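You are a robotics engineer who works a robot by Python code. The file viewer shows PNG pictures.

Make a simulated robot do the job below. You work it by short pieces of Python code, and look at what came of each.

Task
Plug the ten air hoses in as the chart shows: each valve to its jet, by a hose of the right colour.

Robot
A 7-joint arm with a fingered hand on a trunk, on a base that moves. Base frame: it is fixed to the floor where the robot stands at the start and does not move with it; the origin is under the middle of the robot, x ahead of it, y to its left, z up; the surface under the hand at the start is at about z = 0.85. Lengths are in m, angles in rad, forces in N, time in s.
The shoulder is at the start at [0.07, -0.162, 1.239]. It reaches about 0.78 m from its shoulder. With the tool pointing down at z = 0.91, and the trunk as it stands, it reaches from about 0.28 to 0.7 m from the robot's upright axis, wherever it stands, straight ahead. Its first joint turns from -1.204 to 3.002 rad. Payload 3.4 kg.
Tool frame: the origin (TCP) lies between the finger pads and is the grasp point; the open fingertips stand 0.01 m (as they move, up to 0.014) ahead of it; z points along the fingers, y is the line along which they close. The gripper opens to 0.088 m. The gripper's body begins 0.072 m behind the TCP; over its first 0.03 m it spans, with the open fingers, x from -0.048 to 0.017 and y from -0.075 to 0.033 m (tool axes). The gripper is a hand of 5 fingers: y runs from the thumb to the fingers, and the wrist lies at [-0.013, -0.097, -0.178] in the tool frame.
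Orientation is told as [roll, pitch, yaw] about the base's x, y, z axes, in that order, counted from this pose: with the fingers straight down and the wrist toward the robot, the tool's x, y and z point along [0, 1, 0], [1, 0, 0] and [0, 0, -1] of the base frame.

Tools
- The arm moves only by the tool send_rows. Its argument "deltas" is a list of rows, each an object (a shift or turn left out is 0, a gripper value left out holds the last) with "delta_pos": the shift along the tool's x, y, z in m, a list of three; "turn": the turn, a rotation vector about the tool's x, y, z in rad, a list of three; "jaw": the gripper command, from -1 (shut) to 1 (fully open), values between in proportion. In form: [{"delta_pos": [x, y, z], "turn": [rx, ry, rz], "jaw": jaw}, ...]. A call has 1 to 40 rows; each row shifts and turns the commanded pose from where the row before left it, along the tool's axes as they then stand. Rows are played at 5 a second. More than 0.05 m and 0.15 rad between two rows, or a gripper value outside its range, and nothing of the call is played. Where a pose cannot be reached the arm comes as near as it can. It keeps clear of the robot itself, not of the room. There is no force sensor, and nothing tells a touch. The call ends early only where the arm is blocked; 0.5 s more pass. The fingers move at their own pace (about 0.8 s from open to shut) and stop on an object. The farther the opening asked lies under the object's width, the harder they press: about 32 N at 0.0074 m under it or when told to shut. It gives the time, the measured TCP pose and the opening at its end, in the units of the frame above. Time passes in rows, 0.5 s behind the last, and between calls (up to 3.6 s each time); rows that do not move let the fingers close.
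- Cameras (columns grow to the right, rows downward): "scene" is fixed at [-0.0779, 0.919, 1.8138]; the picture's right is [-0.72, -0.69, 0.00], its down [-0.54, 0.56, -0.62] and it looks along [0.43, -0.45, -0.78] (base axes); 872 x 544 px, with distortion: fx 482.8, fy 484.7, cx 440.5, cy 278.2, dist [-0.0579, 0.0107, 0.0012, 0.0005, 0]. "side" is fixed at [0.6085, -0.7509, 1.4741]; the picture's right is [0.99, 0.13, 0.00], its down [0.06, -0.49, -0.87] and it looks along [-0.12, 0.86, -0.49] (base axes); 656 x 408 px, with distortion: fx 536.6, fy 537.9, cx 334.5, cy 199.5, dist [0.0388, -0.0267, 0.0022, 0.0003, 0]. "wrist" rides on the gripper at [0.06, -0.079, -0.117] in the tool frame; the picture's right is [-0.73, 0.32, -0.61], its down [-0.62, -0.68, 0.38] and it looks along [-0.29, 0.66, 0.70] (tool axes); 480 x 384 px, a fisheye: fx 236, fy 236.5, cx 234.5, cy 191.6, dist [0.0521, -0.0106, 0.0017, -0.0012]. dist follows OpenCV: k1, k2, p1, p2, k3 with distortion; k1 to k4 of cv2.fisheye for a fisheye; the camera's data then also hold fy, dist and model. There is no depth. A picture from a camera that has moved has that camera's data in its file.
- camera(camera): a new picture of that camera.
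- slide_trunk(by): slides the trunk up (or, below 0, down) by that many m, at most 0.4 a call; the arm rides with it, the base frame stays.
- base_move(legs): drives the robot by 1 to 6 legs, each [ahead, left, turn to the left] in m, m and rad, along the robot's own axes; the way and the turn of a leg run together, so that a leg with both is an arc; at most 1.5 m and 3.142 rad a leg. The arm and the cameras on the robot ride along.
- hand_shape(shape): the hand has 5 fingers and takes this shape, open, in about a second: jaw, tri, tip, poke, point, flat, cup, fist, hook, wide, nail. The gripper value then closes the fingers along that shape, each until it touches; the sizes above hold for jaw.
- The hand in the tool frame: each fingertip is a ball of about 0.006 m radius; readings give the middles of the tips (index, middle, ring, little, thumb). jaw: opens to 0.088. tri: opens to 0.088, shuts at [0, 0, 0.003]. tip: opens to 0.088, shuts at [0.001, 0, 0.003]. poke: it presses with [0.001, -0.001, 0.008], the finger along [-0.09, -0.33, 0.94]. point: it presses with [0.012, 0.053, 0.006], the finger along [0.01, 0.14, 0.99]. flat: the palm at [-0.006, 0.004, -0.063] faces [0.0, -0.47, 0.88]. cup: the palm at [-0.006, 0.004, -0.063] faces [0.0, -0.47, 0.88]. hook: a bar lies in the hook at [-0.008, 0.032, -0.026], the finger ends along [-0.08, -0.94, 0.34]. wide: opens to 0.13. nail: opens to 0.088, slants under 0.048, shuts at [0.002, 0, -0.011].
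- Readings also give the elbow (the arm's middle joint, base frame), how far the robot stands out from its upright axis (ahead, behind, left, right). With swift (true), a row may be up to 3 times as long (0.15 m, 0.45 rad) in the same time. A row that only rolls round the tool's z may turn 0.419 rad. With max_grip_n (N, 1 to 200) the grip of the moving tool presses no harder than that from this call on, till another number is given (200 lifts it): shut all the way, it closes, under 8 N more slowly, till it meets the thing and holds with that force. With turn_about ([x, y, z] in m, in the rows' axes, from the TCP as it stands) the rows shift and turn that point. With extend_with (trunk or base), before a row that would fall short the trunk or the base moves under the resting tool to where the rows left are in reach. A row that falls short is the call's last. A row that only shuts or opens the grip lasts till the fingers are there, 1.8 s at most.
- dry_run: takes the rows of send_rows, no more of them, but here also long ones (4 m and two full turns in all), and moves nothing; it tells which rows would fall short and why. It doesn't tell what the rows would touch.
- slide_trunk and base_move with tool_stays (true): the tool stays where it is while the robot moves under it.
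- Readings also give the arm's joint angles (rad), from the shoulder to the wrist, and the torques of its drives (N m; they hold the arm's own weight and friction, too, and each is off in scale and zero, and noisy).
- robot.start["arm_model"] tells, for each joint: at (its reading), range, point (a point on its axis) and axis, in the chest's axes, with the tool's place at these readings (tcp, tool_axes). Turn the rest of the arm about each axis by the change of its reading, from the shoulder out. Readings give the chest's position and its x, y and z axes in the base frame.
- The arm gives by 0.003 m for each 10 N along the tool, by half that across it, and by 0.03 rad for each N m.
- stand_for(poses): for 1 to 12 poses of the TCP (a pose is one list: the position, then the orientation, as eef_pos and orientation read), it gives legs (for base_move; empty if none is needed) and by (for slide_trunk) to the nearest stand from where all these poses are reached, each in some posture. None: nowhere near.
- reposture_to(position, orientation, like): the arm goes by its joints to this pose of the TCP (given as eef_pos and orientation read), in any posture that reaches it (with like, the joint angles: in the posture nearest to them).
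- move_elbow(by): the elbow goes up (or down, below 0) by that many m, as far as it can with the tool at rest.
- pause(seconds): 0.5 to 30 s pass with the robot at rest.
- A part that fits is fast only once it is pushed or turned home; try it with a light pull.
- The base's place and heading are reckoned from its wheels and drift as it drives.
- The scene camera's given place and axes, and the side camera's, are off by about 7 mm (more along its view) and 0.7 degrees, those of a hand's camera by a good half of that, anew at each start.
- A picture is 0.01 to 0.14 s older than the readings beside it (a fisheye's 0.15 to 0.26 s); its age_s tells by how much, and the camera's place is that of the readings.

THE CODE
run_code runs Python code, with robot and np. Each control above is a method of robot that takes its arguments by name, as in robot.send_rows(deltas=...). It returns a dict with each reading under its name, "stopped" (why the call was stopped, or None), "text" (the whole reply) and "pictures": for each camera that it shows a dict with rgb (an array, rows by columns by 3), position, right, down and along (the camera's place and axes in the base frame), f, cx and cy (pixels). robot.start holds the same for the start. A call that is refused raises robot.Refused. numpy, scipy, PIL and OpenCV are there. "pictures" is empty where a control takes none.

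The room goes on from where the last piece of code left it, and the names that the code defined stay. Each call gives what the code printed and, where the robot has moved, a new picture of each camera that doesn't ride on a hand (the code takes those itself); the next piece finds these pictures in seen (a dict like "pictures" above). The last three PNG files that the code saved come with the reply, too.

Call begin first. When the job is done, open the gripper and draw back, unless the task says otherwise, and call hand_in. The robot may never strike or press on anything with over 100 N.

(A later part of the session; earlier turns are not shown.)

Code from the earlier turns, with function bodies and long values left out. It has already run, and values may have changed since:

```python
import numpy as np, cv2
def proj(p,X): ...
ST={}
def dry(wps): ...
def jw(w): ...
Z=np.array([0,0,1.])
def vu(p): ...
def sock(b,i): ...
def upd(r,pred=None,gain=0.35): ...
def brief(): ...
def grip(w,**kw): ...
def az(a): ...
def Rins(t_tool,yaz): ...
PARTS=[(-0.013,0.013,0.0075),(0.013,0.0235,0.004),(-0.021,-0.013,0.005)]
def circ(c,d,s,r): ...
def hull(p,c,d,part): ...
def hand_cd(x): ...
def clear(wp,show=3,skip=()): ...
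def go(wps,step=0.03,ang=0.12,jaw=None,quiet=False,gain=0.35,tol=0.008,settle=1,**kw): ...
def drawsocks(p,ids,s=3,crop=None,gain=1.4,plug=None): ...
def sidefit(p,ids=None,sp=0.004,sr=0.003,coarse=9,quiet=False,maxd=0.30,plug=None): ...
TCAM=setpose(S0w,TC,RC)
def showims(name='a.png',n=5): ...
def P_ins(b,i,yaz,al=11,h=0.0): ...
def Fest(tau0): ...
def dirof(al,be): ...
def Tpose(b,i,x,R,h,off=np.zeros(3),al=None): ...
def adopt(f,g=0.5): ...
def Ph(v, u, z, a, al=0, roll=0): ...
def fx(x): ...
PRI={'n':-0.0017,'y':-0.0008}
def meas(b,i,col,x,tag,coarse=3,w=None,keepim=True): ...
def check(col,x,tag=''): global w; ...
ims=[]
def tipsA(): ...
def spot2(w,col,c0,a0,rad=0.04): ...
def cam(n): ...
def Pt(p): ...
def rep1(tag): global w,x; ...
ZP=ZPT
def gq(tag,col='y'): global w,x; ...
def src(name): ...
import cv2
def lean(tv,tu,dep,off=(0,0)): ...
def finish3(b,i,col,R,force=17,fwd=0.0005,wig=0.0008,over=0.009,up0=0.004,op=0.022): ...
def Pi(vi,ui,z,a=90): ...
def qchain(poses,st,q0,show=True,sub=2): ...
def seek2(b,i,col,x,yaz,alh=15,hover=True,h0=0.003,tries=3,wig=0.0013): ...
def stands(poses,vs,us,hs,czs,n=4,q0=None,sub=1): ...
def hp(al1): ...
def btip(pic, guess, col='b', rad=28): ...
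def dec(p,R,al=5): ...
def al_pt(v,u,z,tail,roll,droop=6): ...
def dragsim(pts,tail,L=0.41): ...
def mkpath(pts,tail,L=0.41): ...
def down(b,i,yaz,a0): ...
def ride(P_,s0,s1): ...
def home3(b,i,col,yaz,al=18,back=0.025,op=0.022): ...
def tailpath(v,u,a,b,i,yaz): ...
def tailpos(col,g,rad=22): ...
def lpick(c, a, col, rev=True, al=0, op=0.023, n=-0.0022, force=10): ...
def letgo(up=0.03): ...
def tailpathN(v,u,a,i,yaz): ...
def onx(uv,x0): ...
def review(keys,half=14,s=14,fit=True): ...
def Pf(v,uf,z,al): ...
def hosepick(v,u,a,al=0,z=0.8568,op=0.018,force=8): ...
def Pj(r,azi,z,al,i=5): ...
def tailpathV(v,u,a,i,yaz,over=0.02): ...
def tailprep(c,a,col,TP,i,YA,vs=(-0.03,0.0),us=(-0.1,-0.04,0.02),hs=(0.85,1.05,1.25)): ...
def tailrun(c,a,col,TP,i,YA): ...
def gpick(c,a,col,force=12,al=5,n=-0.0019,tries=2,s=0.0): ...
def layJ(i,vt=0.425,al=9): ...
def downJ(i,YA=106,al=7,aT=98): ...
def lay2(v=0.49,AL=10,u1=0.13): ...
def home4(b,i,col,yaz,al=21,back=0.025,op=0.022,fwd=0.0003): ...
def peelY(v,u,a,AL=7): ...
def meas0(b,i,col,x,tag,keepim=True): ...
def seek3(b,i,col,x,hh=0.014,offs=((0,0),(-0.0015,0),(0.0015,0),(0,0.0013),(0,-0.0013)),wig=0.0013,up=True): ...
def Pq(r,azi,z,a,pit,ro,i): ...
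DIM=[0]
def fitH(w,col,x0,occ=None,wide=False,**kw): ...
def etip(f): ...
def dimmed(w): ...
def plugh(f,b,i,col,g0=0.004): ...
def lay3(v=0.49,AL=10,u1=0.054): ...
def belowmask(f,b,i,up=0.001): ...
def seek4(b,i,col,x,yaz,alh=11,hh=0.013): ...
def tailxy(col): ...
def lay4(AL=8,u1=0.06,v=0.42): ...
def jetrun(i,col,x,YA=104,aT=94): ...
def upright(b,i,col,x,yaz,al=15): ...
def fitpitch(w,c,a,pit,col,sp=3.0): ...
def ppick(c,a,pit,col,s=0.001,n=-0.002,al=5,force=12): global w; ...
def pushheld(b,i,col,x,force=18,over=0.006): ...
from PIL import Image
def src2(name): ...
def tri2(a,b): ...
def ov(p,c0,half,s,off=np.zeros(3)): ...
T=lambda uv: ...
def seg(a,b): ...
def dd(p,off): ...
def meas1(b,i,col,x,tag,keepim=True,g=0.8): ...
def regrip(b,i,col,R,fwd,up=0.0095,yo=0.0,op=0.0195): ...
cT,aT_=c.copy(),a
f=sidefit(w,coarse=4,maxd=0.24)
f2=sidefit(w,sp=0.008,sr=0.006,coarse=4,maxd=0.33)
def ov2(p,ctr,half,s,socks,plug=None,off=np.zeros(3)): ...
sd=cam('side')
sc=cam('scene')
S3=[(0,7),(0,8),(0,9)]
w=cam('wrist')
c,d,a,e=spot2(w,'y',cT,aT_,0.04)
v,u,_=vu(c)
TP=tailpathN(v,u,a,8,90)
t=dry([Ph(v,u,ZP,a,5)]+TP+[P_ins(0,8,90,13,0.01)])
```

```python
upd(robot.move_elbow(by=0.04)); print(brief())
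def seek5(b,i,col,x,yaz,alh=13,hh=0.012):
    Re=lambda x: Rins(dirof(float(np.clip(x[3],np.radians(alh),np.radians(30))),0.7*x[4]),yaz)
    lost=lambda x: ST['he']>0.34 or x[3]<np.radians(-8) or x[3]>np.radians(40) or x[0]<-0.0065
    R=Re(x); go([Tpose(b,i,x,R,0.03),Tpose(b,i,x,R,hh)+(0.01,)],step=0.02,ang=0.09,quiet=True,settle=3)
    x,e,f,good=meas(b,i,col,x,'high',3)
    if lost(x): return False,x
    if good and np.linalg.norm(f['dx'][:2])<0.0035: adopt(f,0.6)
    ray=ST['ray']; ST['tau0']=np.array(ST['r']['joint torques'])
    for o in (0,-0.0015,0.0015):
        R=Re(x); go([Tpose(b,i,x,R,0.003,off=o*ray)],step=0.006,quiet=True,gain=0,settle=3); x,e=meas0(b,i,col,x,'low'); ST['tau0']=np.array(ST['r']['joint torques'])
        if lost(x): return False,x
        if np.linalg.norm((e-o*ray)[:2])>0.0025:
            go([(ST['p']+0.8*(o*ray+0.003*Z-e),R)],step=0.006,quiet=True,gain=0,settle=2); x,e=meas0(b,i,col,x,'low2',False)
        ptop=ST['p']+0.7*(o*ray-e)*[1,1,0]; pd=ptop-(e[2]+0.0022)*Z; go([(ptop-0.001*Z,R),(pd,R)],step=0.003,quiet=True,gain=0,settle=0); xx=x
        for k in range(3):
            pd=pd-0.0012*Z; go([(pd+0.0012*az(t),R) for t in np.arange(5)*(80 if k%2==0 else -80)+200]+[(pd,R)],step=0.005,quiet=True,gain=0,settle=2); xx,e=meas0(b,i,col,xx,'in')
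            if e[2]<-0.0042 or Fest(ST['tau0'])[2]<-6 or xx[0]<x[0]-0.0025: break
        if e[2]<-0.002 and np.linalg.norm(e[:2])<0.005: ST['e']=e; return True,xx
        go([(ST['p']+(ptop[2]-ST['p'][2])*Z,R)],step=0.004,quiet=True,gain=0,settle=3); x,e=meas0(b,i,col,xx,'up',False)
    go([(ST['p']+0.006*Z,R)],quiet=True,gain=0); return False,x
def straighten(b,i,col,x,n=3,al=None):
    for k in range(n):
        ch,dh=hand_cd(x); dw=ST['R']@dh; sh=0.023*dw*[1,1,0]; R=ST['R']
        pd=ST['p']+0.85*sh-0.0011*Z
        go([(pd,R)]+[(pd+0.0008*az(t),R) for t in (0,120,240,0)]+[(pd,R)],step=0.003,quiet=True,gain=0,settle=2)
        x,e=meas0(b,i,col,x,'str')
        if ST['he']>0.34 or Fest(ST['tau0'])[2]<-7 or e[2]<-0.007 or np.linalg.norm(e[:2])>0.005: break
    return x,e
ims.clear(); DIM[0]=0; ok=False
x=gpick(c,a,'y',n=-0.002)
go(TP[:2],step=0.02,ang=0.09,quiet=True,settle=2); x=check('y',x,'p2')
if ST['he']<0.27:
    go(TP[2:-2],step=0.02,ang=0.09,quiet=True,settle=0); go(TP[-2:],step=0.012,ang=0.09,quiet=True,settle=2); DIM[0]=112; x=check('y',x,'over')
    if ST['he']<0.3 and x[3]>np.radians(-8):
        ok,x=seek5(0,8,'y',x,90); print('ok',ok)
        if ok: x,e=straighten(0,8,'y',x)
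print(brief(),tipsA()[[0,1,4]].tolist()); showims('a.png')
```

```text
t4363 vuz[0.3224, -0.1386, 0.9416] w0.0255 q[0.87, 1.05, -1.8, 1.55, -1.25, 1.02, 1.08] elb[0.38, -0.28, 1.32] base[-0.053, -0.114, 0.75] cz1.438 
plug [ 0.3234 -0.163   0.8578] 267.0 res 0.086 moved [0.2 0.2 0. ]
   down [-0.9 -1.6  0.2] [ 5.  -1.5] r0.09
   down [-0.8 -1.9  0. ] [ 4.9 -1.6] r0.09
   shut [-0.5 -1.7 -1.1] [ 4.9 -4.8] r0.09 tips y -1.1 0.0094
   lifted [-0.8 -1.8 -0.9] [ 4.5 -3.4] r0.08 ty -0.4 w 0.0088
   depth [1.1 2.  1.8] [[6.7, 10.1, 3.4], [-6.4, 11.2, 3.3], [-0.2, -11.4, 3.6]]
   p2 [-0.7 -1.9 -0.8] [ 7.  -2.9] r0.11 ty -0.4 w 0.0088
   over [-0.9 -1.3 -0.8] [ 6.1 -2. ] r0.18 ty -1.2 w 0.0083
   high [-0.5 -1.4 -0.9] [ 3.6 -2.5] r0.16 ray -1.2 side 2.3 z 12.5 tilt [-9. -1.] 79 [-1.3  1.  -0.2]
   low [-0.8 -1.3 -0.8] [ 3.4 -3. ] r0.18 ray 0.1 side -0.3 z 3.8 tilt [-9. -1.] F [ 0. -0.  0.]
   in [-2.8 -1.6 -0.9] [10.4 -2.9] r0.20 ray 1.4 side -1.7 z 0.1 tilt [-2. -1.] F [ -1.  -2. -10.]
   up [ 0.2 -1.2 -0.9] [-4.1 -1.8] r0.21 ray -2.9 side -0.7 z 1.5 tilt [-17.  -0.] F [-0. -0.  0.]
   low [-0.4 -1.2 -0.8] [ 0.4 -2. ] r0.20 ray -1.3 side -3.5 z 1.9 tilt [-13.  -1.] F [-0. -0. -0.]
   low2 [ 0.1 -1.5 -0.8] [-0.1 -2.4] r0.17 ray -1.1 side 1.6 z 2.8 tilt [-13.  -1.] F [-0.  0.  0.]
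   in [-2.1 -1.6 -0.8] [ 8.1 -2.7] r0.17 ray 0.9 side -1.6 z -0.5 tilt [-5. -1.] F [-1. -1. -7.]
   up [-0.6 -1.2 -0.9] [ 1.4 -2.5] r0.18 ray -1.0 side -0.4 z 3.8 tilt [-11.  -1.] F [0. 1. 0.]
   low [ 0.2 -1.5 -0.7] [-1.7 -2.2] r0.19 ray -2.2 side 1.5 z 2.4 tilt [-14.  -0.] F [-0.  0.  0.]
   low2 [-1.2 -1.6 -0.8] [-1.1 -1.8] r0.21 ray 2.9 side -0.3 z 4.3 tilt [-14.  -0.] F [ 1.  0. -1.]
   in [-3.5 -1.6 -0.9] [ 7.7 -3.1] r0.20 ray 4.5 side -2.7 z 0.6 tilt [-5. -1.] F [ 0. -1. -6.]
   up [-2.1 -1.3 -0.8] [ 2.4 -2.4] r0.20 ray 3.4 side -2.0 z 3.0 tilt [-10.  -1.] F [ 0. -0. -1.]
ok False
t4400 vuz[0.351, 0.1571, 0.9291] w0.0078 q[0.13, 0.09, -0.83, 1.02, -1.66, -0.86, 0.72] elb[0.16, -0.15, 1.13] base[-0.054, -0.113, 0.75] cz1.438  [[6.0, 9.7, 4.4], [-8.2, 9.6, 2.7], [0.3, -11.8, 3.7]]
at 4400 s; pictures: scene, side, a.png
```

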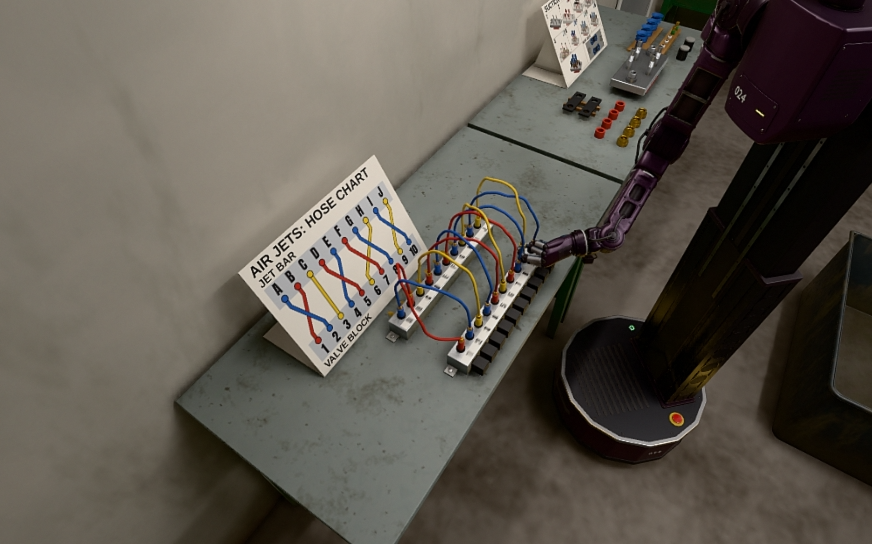

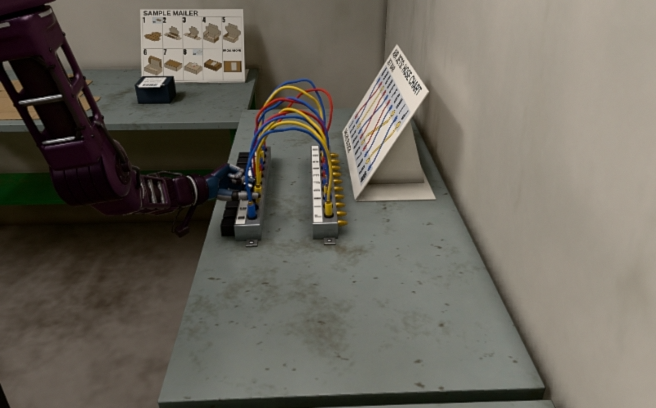

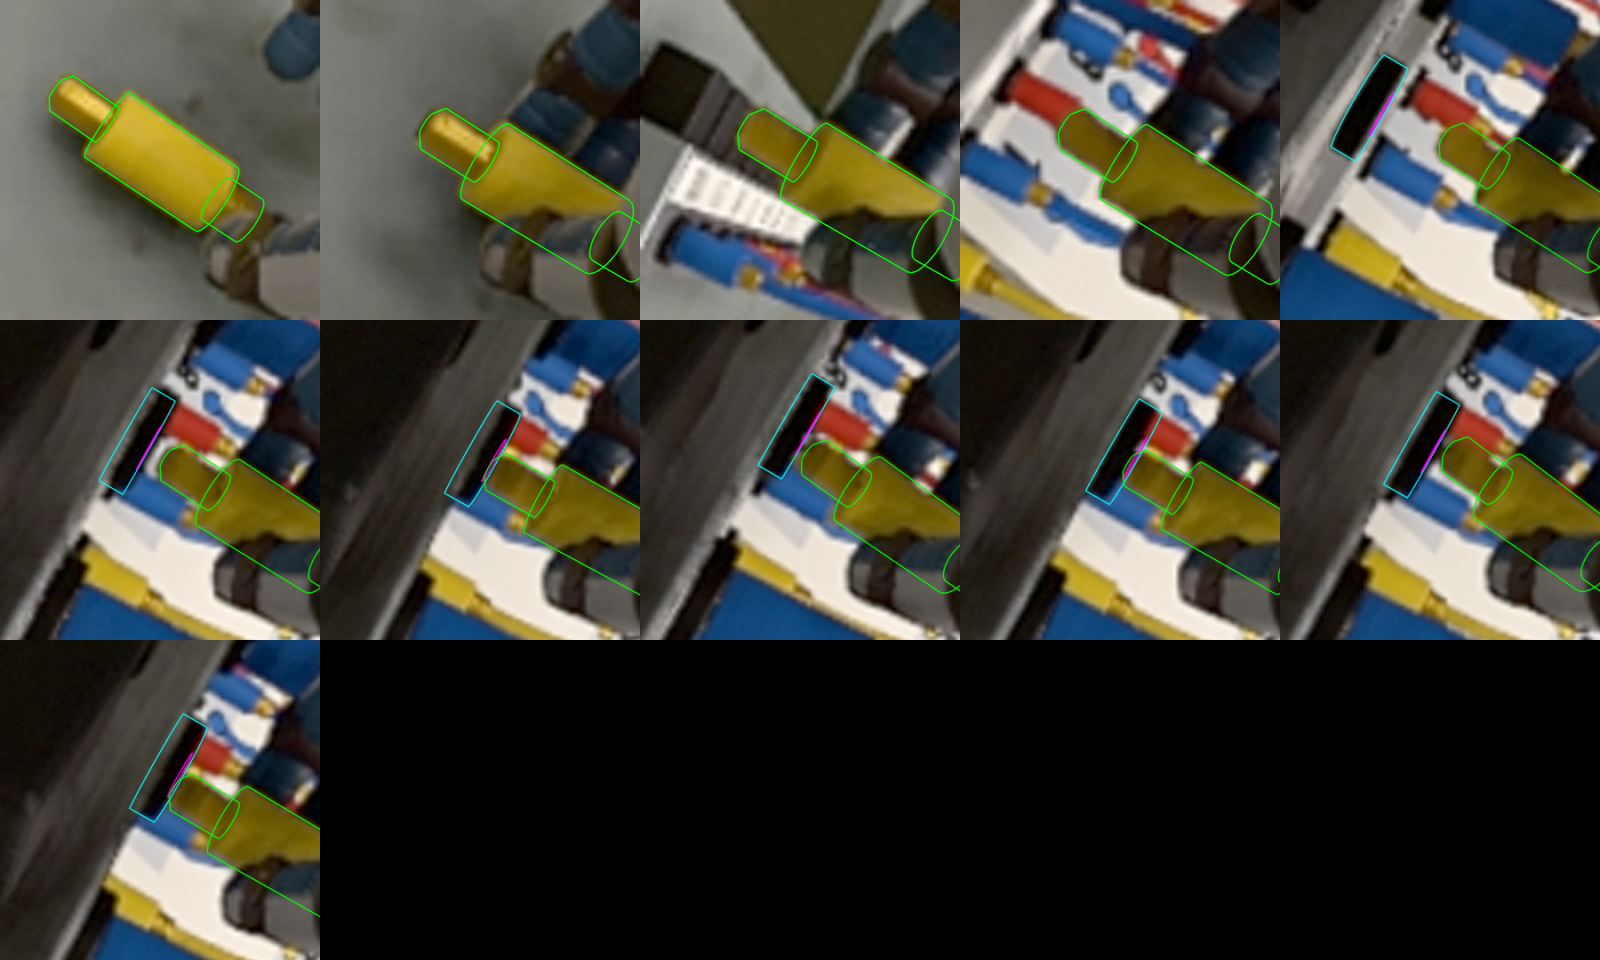

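```python
w=cam('wrist')
def raw(w,s=12,box=(155,190,235,260),g=1.5):
    return cv2.resize((255*(w['rgb'][box[1]:box[3],box[0]:box[2]]/255.)**(1/g)).astype(np.uint8),None,fx=s,fy=s,interpolation=cv2.INTER_CUBIC)
def rawov(w,xs,s=12,box=(155,190,235,260)):
    im=raw(w,s,box); T=lambda uv: np.round(((uv-[box[0],box[1]]+0.5)*s-0.5)*16).astype(np.int32)
    for x_,cl in xs:
        for part in PARTS: cv2.polylines(im,[T(hull(TCAM,*hand_cd(x_),part))],True,cl,1,cv2.LINE_AA,4)
    cv2.polylines(im,[T(proj(w,circ(sock(0,8),Z,0,0.0046)))],True,(255,0,255),1,cv2.LINE_AA,4)
    return im
xa=fitH(w,'y',x,occ=belowmask(w,0,8)); print(fx(xa),ST['he'])
xb=x.copy(); xb[3]=np.radians(10); xb=fitH(w,'y',xb,occ=belowmask(w,0,8)); print(fx(xb),ST['he'])
Image.fromarray(np.hstack([raw(w),rawov(w,[(xa,(0,255,0)),(xb,(0,255,255))])])).save('a.png')
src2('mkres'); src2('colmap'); print(PARTS)
```

```text
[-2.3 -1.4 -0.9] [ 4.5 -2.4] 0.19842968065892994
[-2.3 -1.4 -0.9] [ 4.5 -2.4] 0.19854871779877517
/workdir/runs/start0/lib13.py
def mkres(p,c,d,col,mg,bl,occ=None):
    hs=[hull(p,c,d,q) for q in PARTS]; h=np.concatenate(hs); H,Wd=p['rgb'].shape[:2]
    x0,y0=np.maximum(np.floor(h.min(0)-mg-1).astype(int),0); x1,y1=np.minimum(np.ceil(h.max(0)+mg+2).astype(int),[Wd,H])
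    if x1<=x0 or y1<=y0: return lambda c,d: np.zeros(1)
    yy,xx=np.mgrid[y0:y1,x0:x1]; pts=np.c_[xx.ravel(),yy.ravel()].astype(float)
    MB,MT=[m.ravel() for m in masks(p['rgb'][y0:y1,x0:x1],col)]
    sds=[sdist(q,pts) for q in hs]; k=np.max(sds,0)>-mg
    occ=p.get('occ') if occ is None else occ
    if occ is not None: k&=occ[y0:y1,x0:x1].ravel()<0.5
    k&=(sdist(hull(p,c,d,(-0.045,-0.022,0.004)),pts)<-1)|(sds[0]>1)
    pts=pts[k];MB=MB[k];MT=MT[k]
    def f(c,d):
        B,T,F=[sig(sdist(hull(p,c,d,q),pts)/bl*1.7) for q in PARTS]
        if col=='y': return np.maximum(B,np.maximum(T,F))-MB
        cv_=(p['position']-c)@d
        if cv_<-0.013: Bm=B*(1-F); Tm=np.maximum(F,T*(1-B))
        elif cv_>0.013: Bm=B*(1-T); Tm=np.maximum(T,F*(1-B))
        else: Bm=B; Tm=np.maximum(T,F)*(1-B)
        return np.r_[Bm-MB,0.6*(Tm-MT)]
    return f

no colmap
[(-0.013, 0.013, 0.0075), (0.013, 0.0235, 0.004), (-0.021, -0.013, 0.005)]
at 4400 s; pictures: a.png
```

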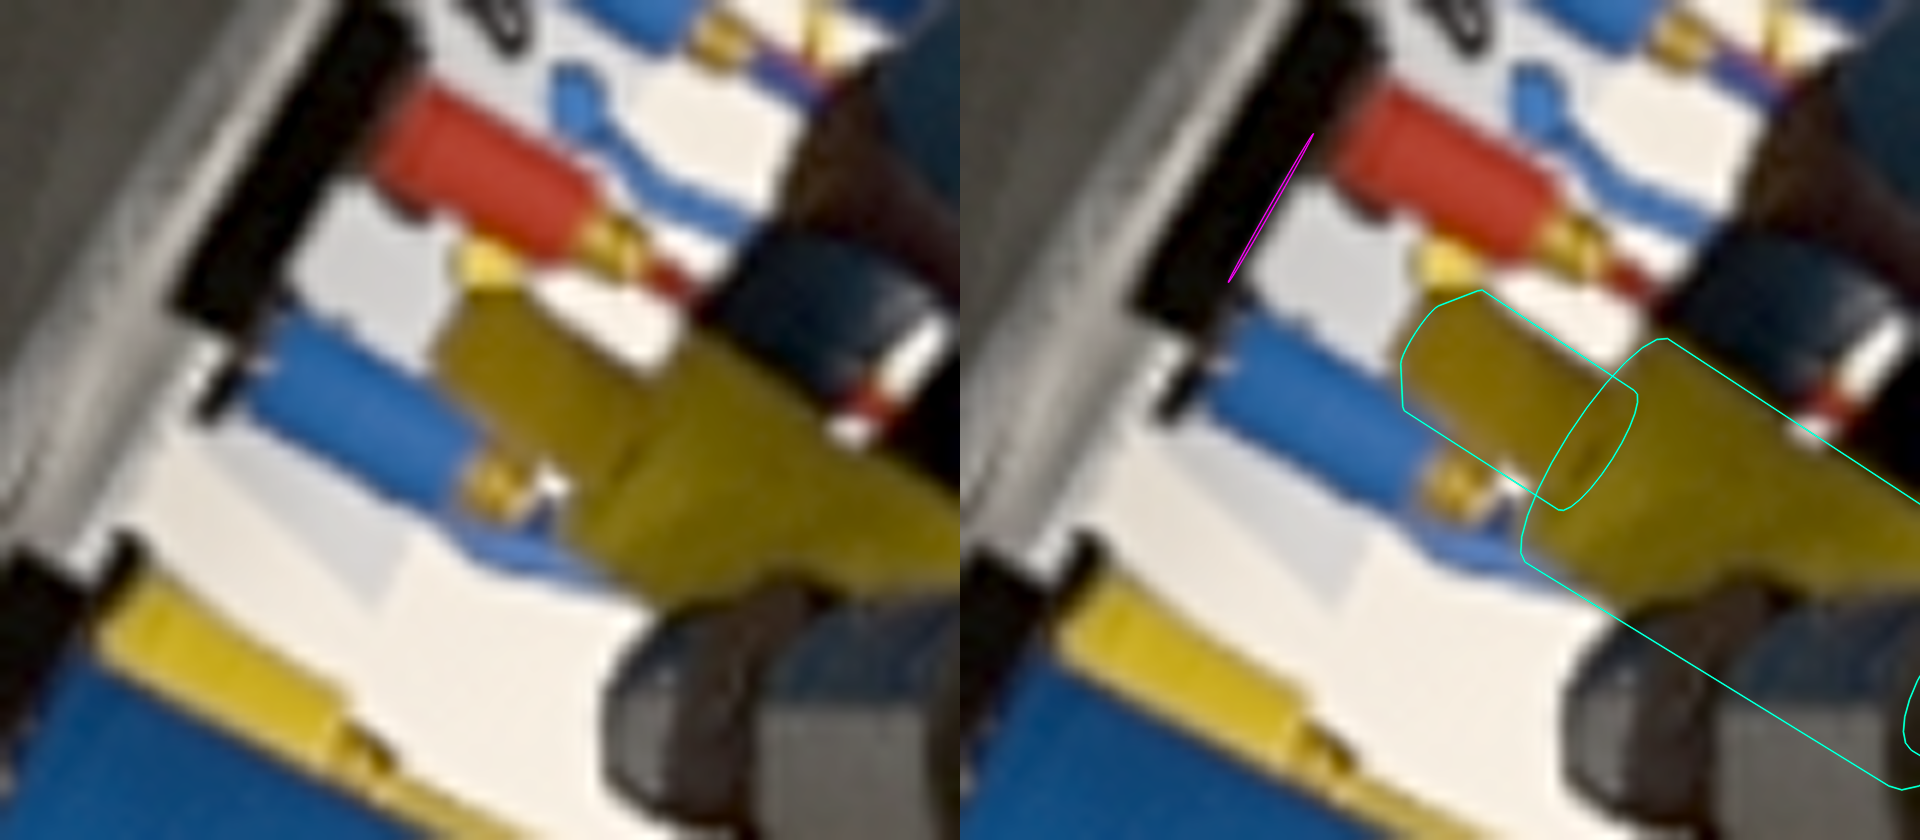

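```python
ims.clear(); x=xa
R=Rins(dirof(np.radians(11.5),0.7*x[4]),90)
clear([Tpose(0,8,x,R,0.003),Tpose(0,8,x,R,-0.007)],5)
go([Tpose(0,8,x,R,0.006,off=-0.001*ST['ray']),Tpose(0,8,x,R,0.0032,off=-0.001*ST['ray'])],step=0.004,quiet=True,gain=0,settle=4)
x,e=meas0(0,8,'y',x,'low'); w=cam('wrist'); f=sidefit(w,coarse=2,plug=hand_cd(x),maxd=0.3,sr=0.006)
Image.fromarray(np.hstack([raw(w),rawov(w,[(x,(0,255,0))])])).save('a.png')
sd=cam('side'); sc=cam('scene'); ch,dh=hand_cd(x); pl=(w['tp']+w['tR']@ch,w['tR']@dh)
Image.fromarray(np.hstack([ov2(sd,sock(0,8)+0.02*Z,25,16,S3,pl),ov2(sc,sock(0,8)+0.02*Z,25,16,S3,pl)])).save('b.png')
```

```text
clear [('plug0_9', -2, 'thip', '0/1'), ('plug0_7', -2, 'idip', '1/1'), ('vsock', 8, 'thip', '1/1'), ('valve', 13, 'thip', '1/1'), ('coil', 18, 'imcp', '1/1')]
   low [-1.6 -1.6 -0.8] [ 4.1 -2.2] r0.21 ray -0.8 side 0.2 z 1.7 tilt [-7. -0.] F [ 0.  0. -0.]
sidefit n 60 good 54 shift [ 0.9 -0.9 -0.2] rot [ 2.  -0.5  0.1] sd [0.6 0.5 0.2] bias 0.01
at 4402 s; pictures: scene, side, a.png, b.png
```

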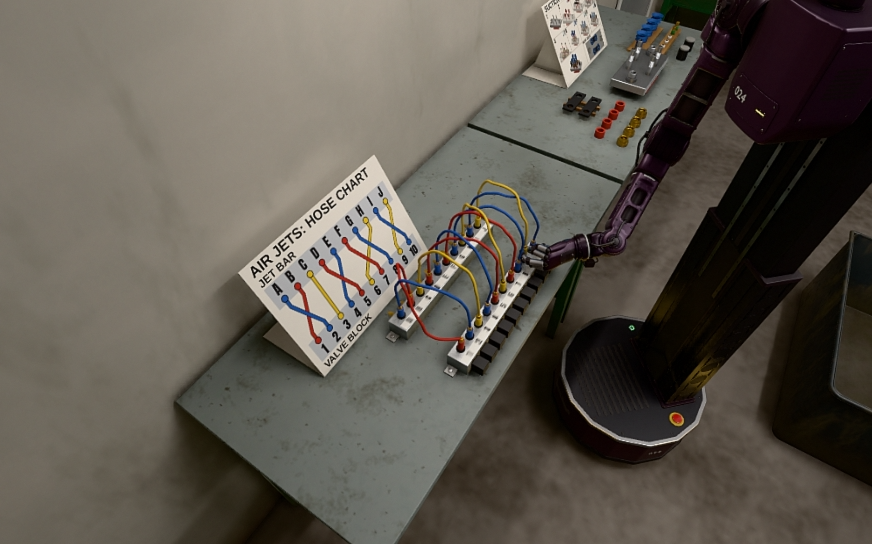

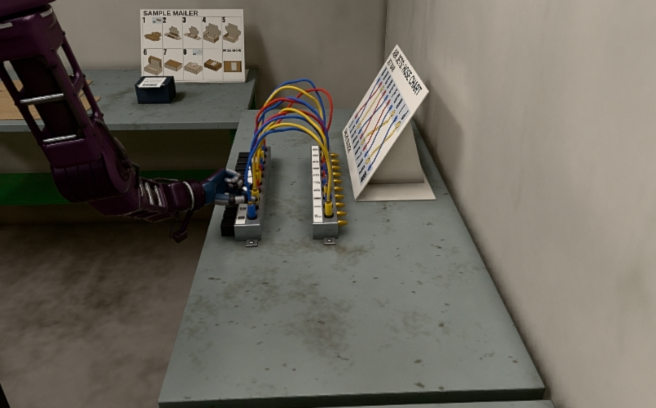

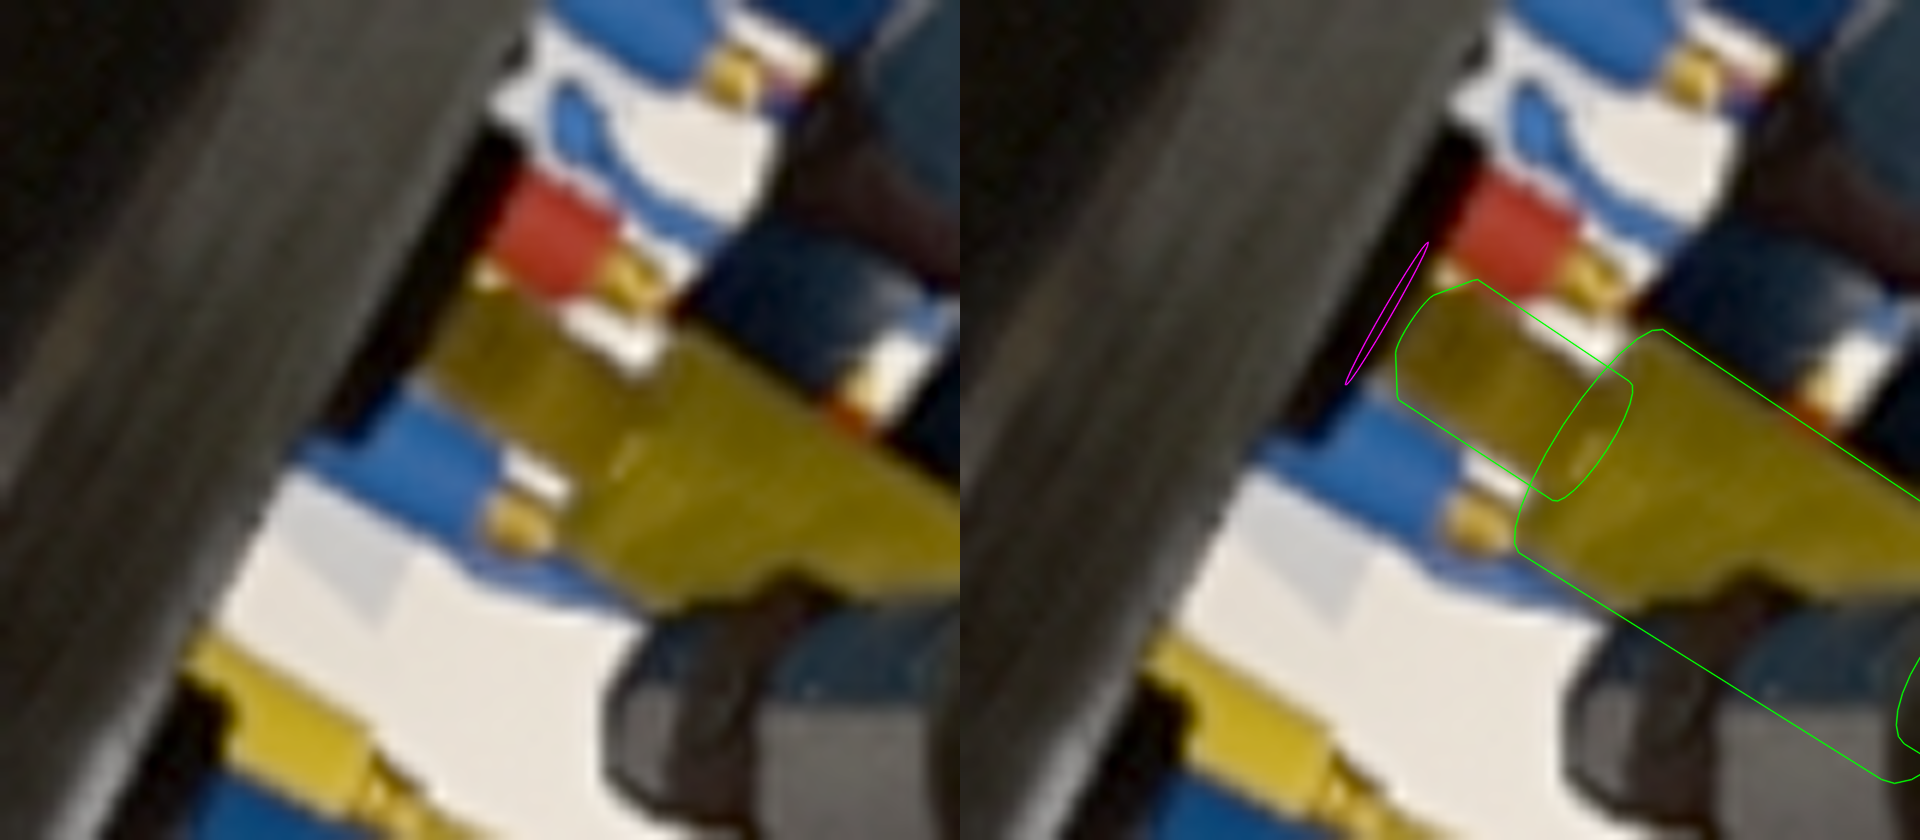

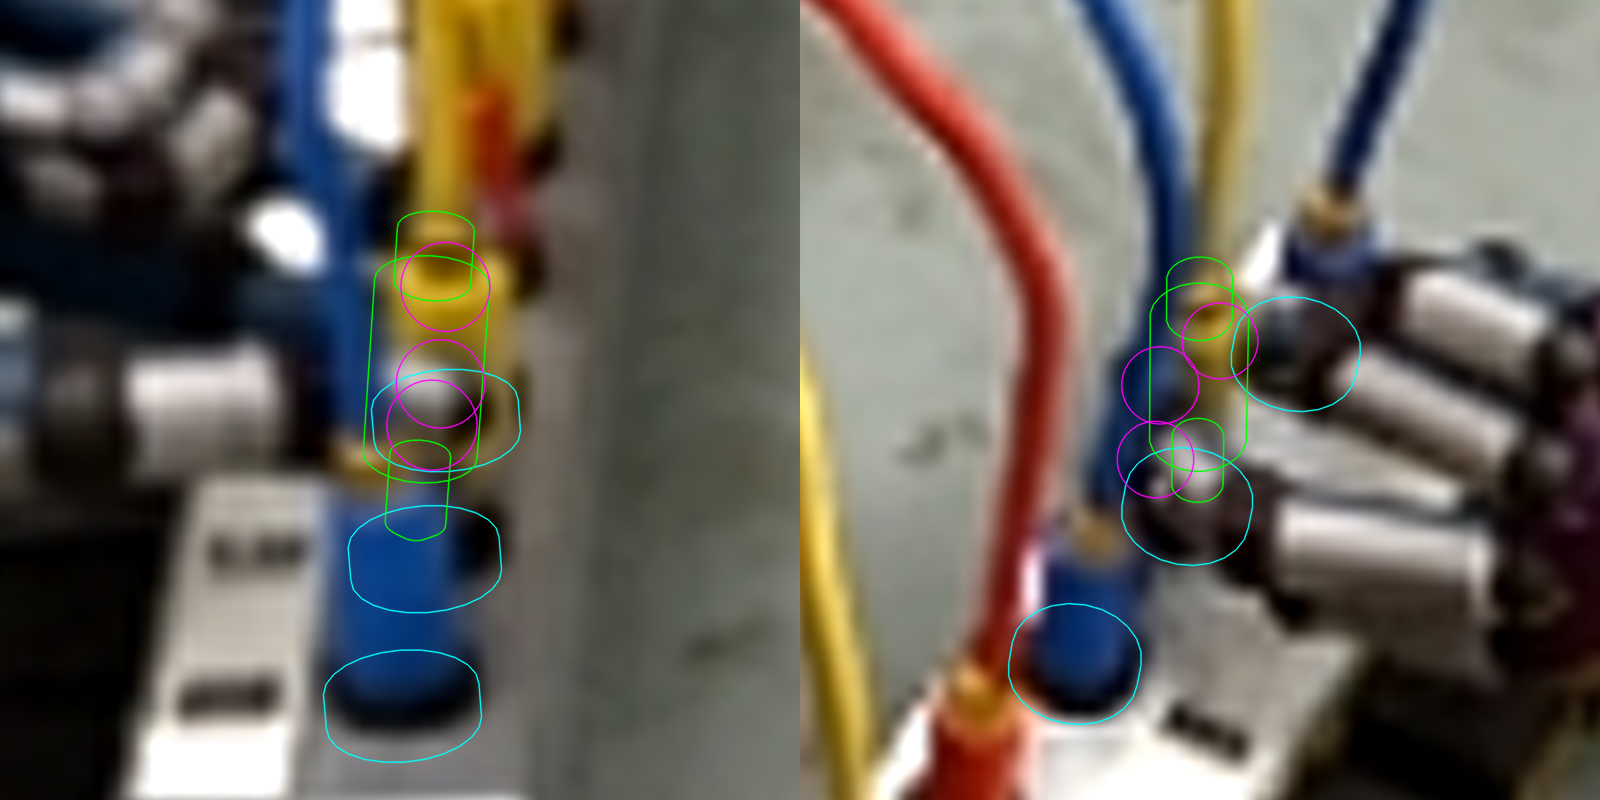

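```python
ims.clear()
adopt(f,1.0); R=ST['R']; ray=ST['ray']; sv=np.cross(Z,ray)
x,e=meas0(0,8,'y',x,'low',False)
tgt=-0.0008*ray+0.0003*sv
ptop=ST['p']+(tgt-e)*[1,1,0]+0.0005*Z; go([(ptop,R)],step=0.003,quiet=True,gain=0,settle=2)
x,e=meas0(0,8,'y',x,'low'); ST['tau0']=np.array(ST['r']['joint torques']); x0_=x.copy()
ptop=ST['p']+0.6*(tgt-e)*[1,1,0]; pd=ptop-(e[2]+0.0008)*Z; go([(pd,R)],step=0.002,quiet=True,gain=0,settle=0)
for k in range(4):
    pd=pd-0.0011*Z; sg=1 if k%2==0 else -1
    go([(pd+sg*o*ray,R) for o in (-0.0015,-0.002,0,0.0015,0.0015,0)],step=0.005,quiet=True,gain=0,settle=2); x,e=meas0(0,8,'y',x,'in')
    if e[2]<-0.0042 or Fest(ST['tau0'])[2]<-6 or x[0]<x0_[0]-0.0025 or ST['he']>0.34: break
w=cam('wrist'); Image.fromarray(np.hstack([raw(w),rawov(w,[(x,(0,255,0))])])).save('b.png'); showims('a.png'); print(brief(),tipsA()[[0,1,4]].tolist())
```

```text
low [-1.8 -1.6 -0.7] [ 4.  -2.4] r0.20 ray -0.4 side -1.3 z 1.4 tilt [-7. -1.] F [ 0.  0. -0.]
   low [-1.8 -1.7 -0.7] [ 4.6 -2.5] r0.23 ray -0.7 side -0.6 z 0.0 tilt [-7. -1.] F [ 1. -0. -1.]
   in [-1.7 -1.5 -0.8] [ 3.  -2.8] r0.20 ray -1.8 side 0.3 z -0.0 tilt [-8. -1.] F [ 0. -1.  0.]
   in [-2.1 -1.7 -0.8] [ 5.  -2.8] r0.20 ray -1.6 side -0.1 z -1.2 tilt [-7. -1.] F [-0. -1. -0.]
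   in [-1.6 -1.5 -0.9] [ 4.5 -2.8] r0.21 ray -0.9 side -0.2 z -2.0 tilt [-7. -1.] F [-0. -1. -1.]
   in [-2.1 -1.6 -0.9] [ 6.  -2.9] r0.22 ray -0.8 side 0.1 z -3.0 tilt [-5. -1.] F [-1. -0. -2.]
t4410 vuz[0.3439, 0.1555, 0.9161] w0.0089 q[0.16, 0.05, -0.88, 0.88, -1.72, -0.92, 0.83] elb[0.15, -0.14, 1.13] base[-0.053, -0.114, 0.75] cz1.438  [[8.1, 9.6, 3.0], [-8.2, 9.6, 2.7], [0.1, -13.6, 3.2]]
at 4410 s; pictures: scene, side, b.png, a.png
```

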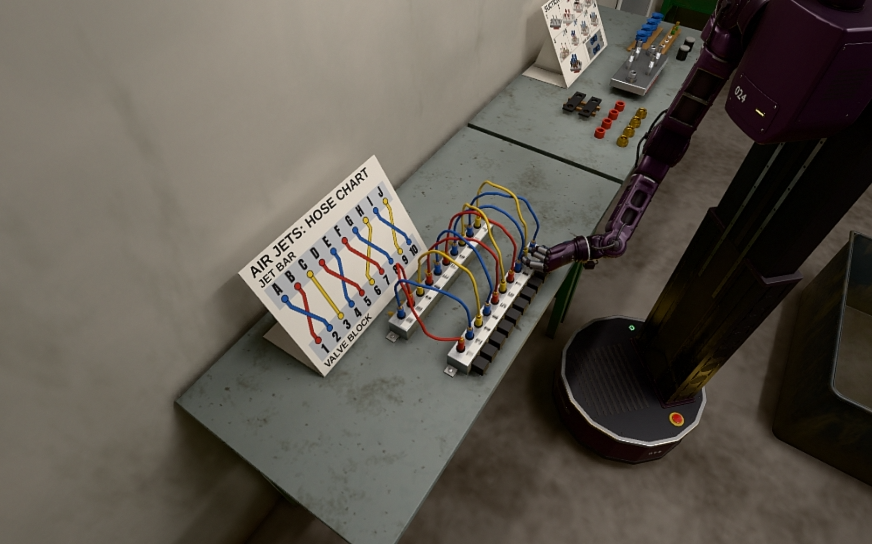

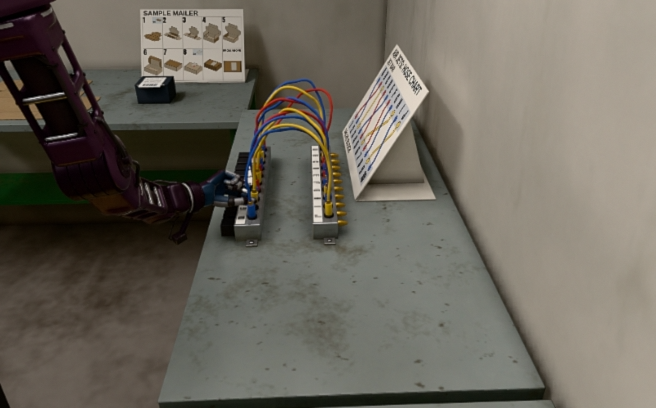

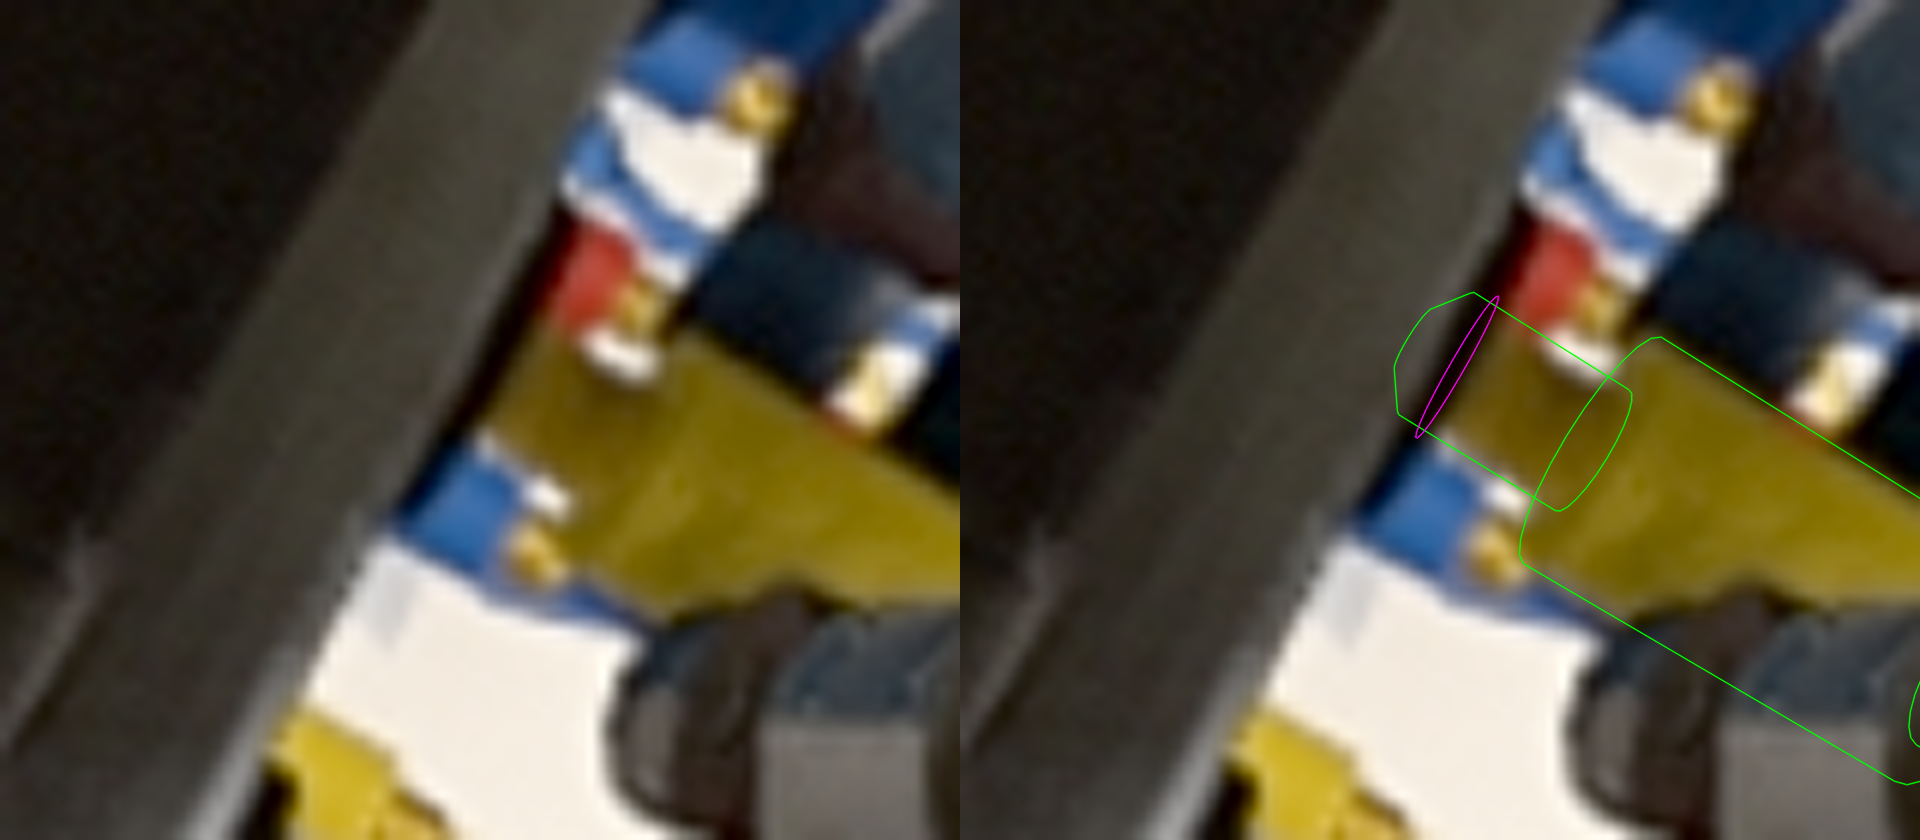

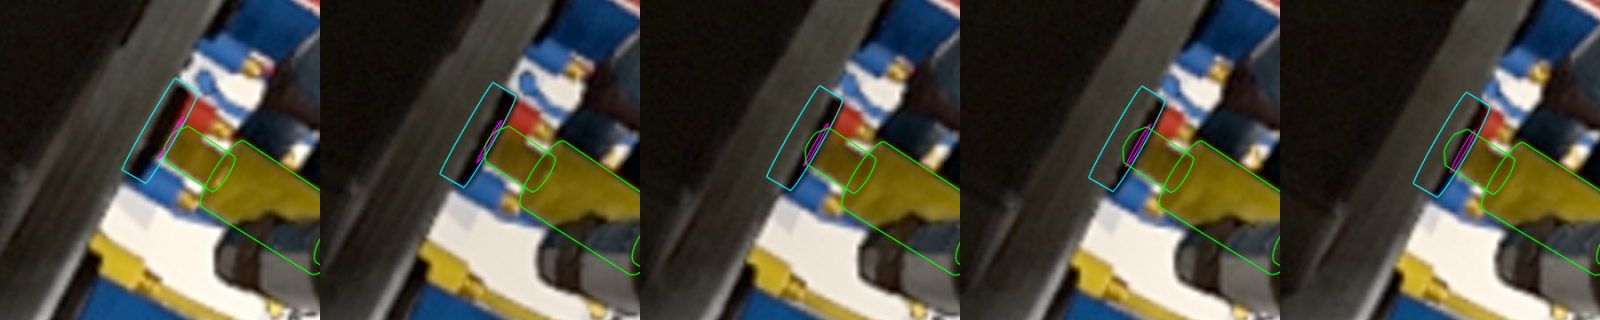

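```python
ims.clear()
x,e=straighten(0,8,'y',x,n=4)
w=cam('wrist'); Image.fromarray(np.hstack([raw(w),rawov(w,[(x,(0,255,0))])])).save('b.png'); print(brief(),tipsA()[[0,1,4]].tolist())
sd=cam('side'); sc=cam('scene'); ch,dh=hand_cd(x); pl=(w['tp']+w['tR']@ch,w['tR']@dh)
Image.fromarray(np.hstack([ov2(sd,sock(0,8)+0.02*Z,25,16,S3,pl),ov2(sc,sock(0,8)+0.02*Z,25,16,S3,pl)])).save('a.png')
```

```text
str [-1.8 -1.7 -0.9] [ 5.3 -2.8] r0.20 ray -2.7 side -0.0 z -4.1 tilt [-6. -1.] F [-2. -1. -2.]
   str [-1.9 -1.6 -0.9] [ 9.2 -2.8] r0.21 ray -2.7 side 0.6 z -4.8 tilt [-2. -1.] F [-3. -1. -2.]
   str [-2.4 -1.6 -0.9] [ 8.  -2.9] r0.18 ray -3.5 side -1.6 z -5.7 tilt [-3. -1.] F [-2. -0. -3.]
   str [-3.2 -1.6 -0.9] [10.3 -2.9] r0.23 ray -3.7 side -0.5 z -5.0 tilt [-1. -1.] F [-4. -2. -5.]
t4417 vuz[0.3393, 0.1532, 0.9125] w0.0088 q[0.16, 0.04, -0.89, 0.86, -1.74, -0.94, 0.85] elb[0.15, -0.14, 1.14] base[-0.053, -0.114, 0.75] cz1.438  [[6.5, 10.2, 4.3], [-7.9, 9.4, 2.3], [-0.2, -11.8, 2.8]]
at 4417 s; pictures: scene, side, b.png, a.png
```

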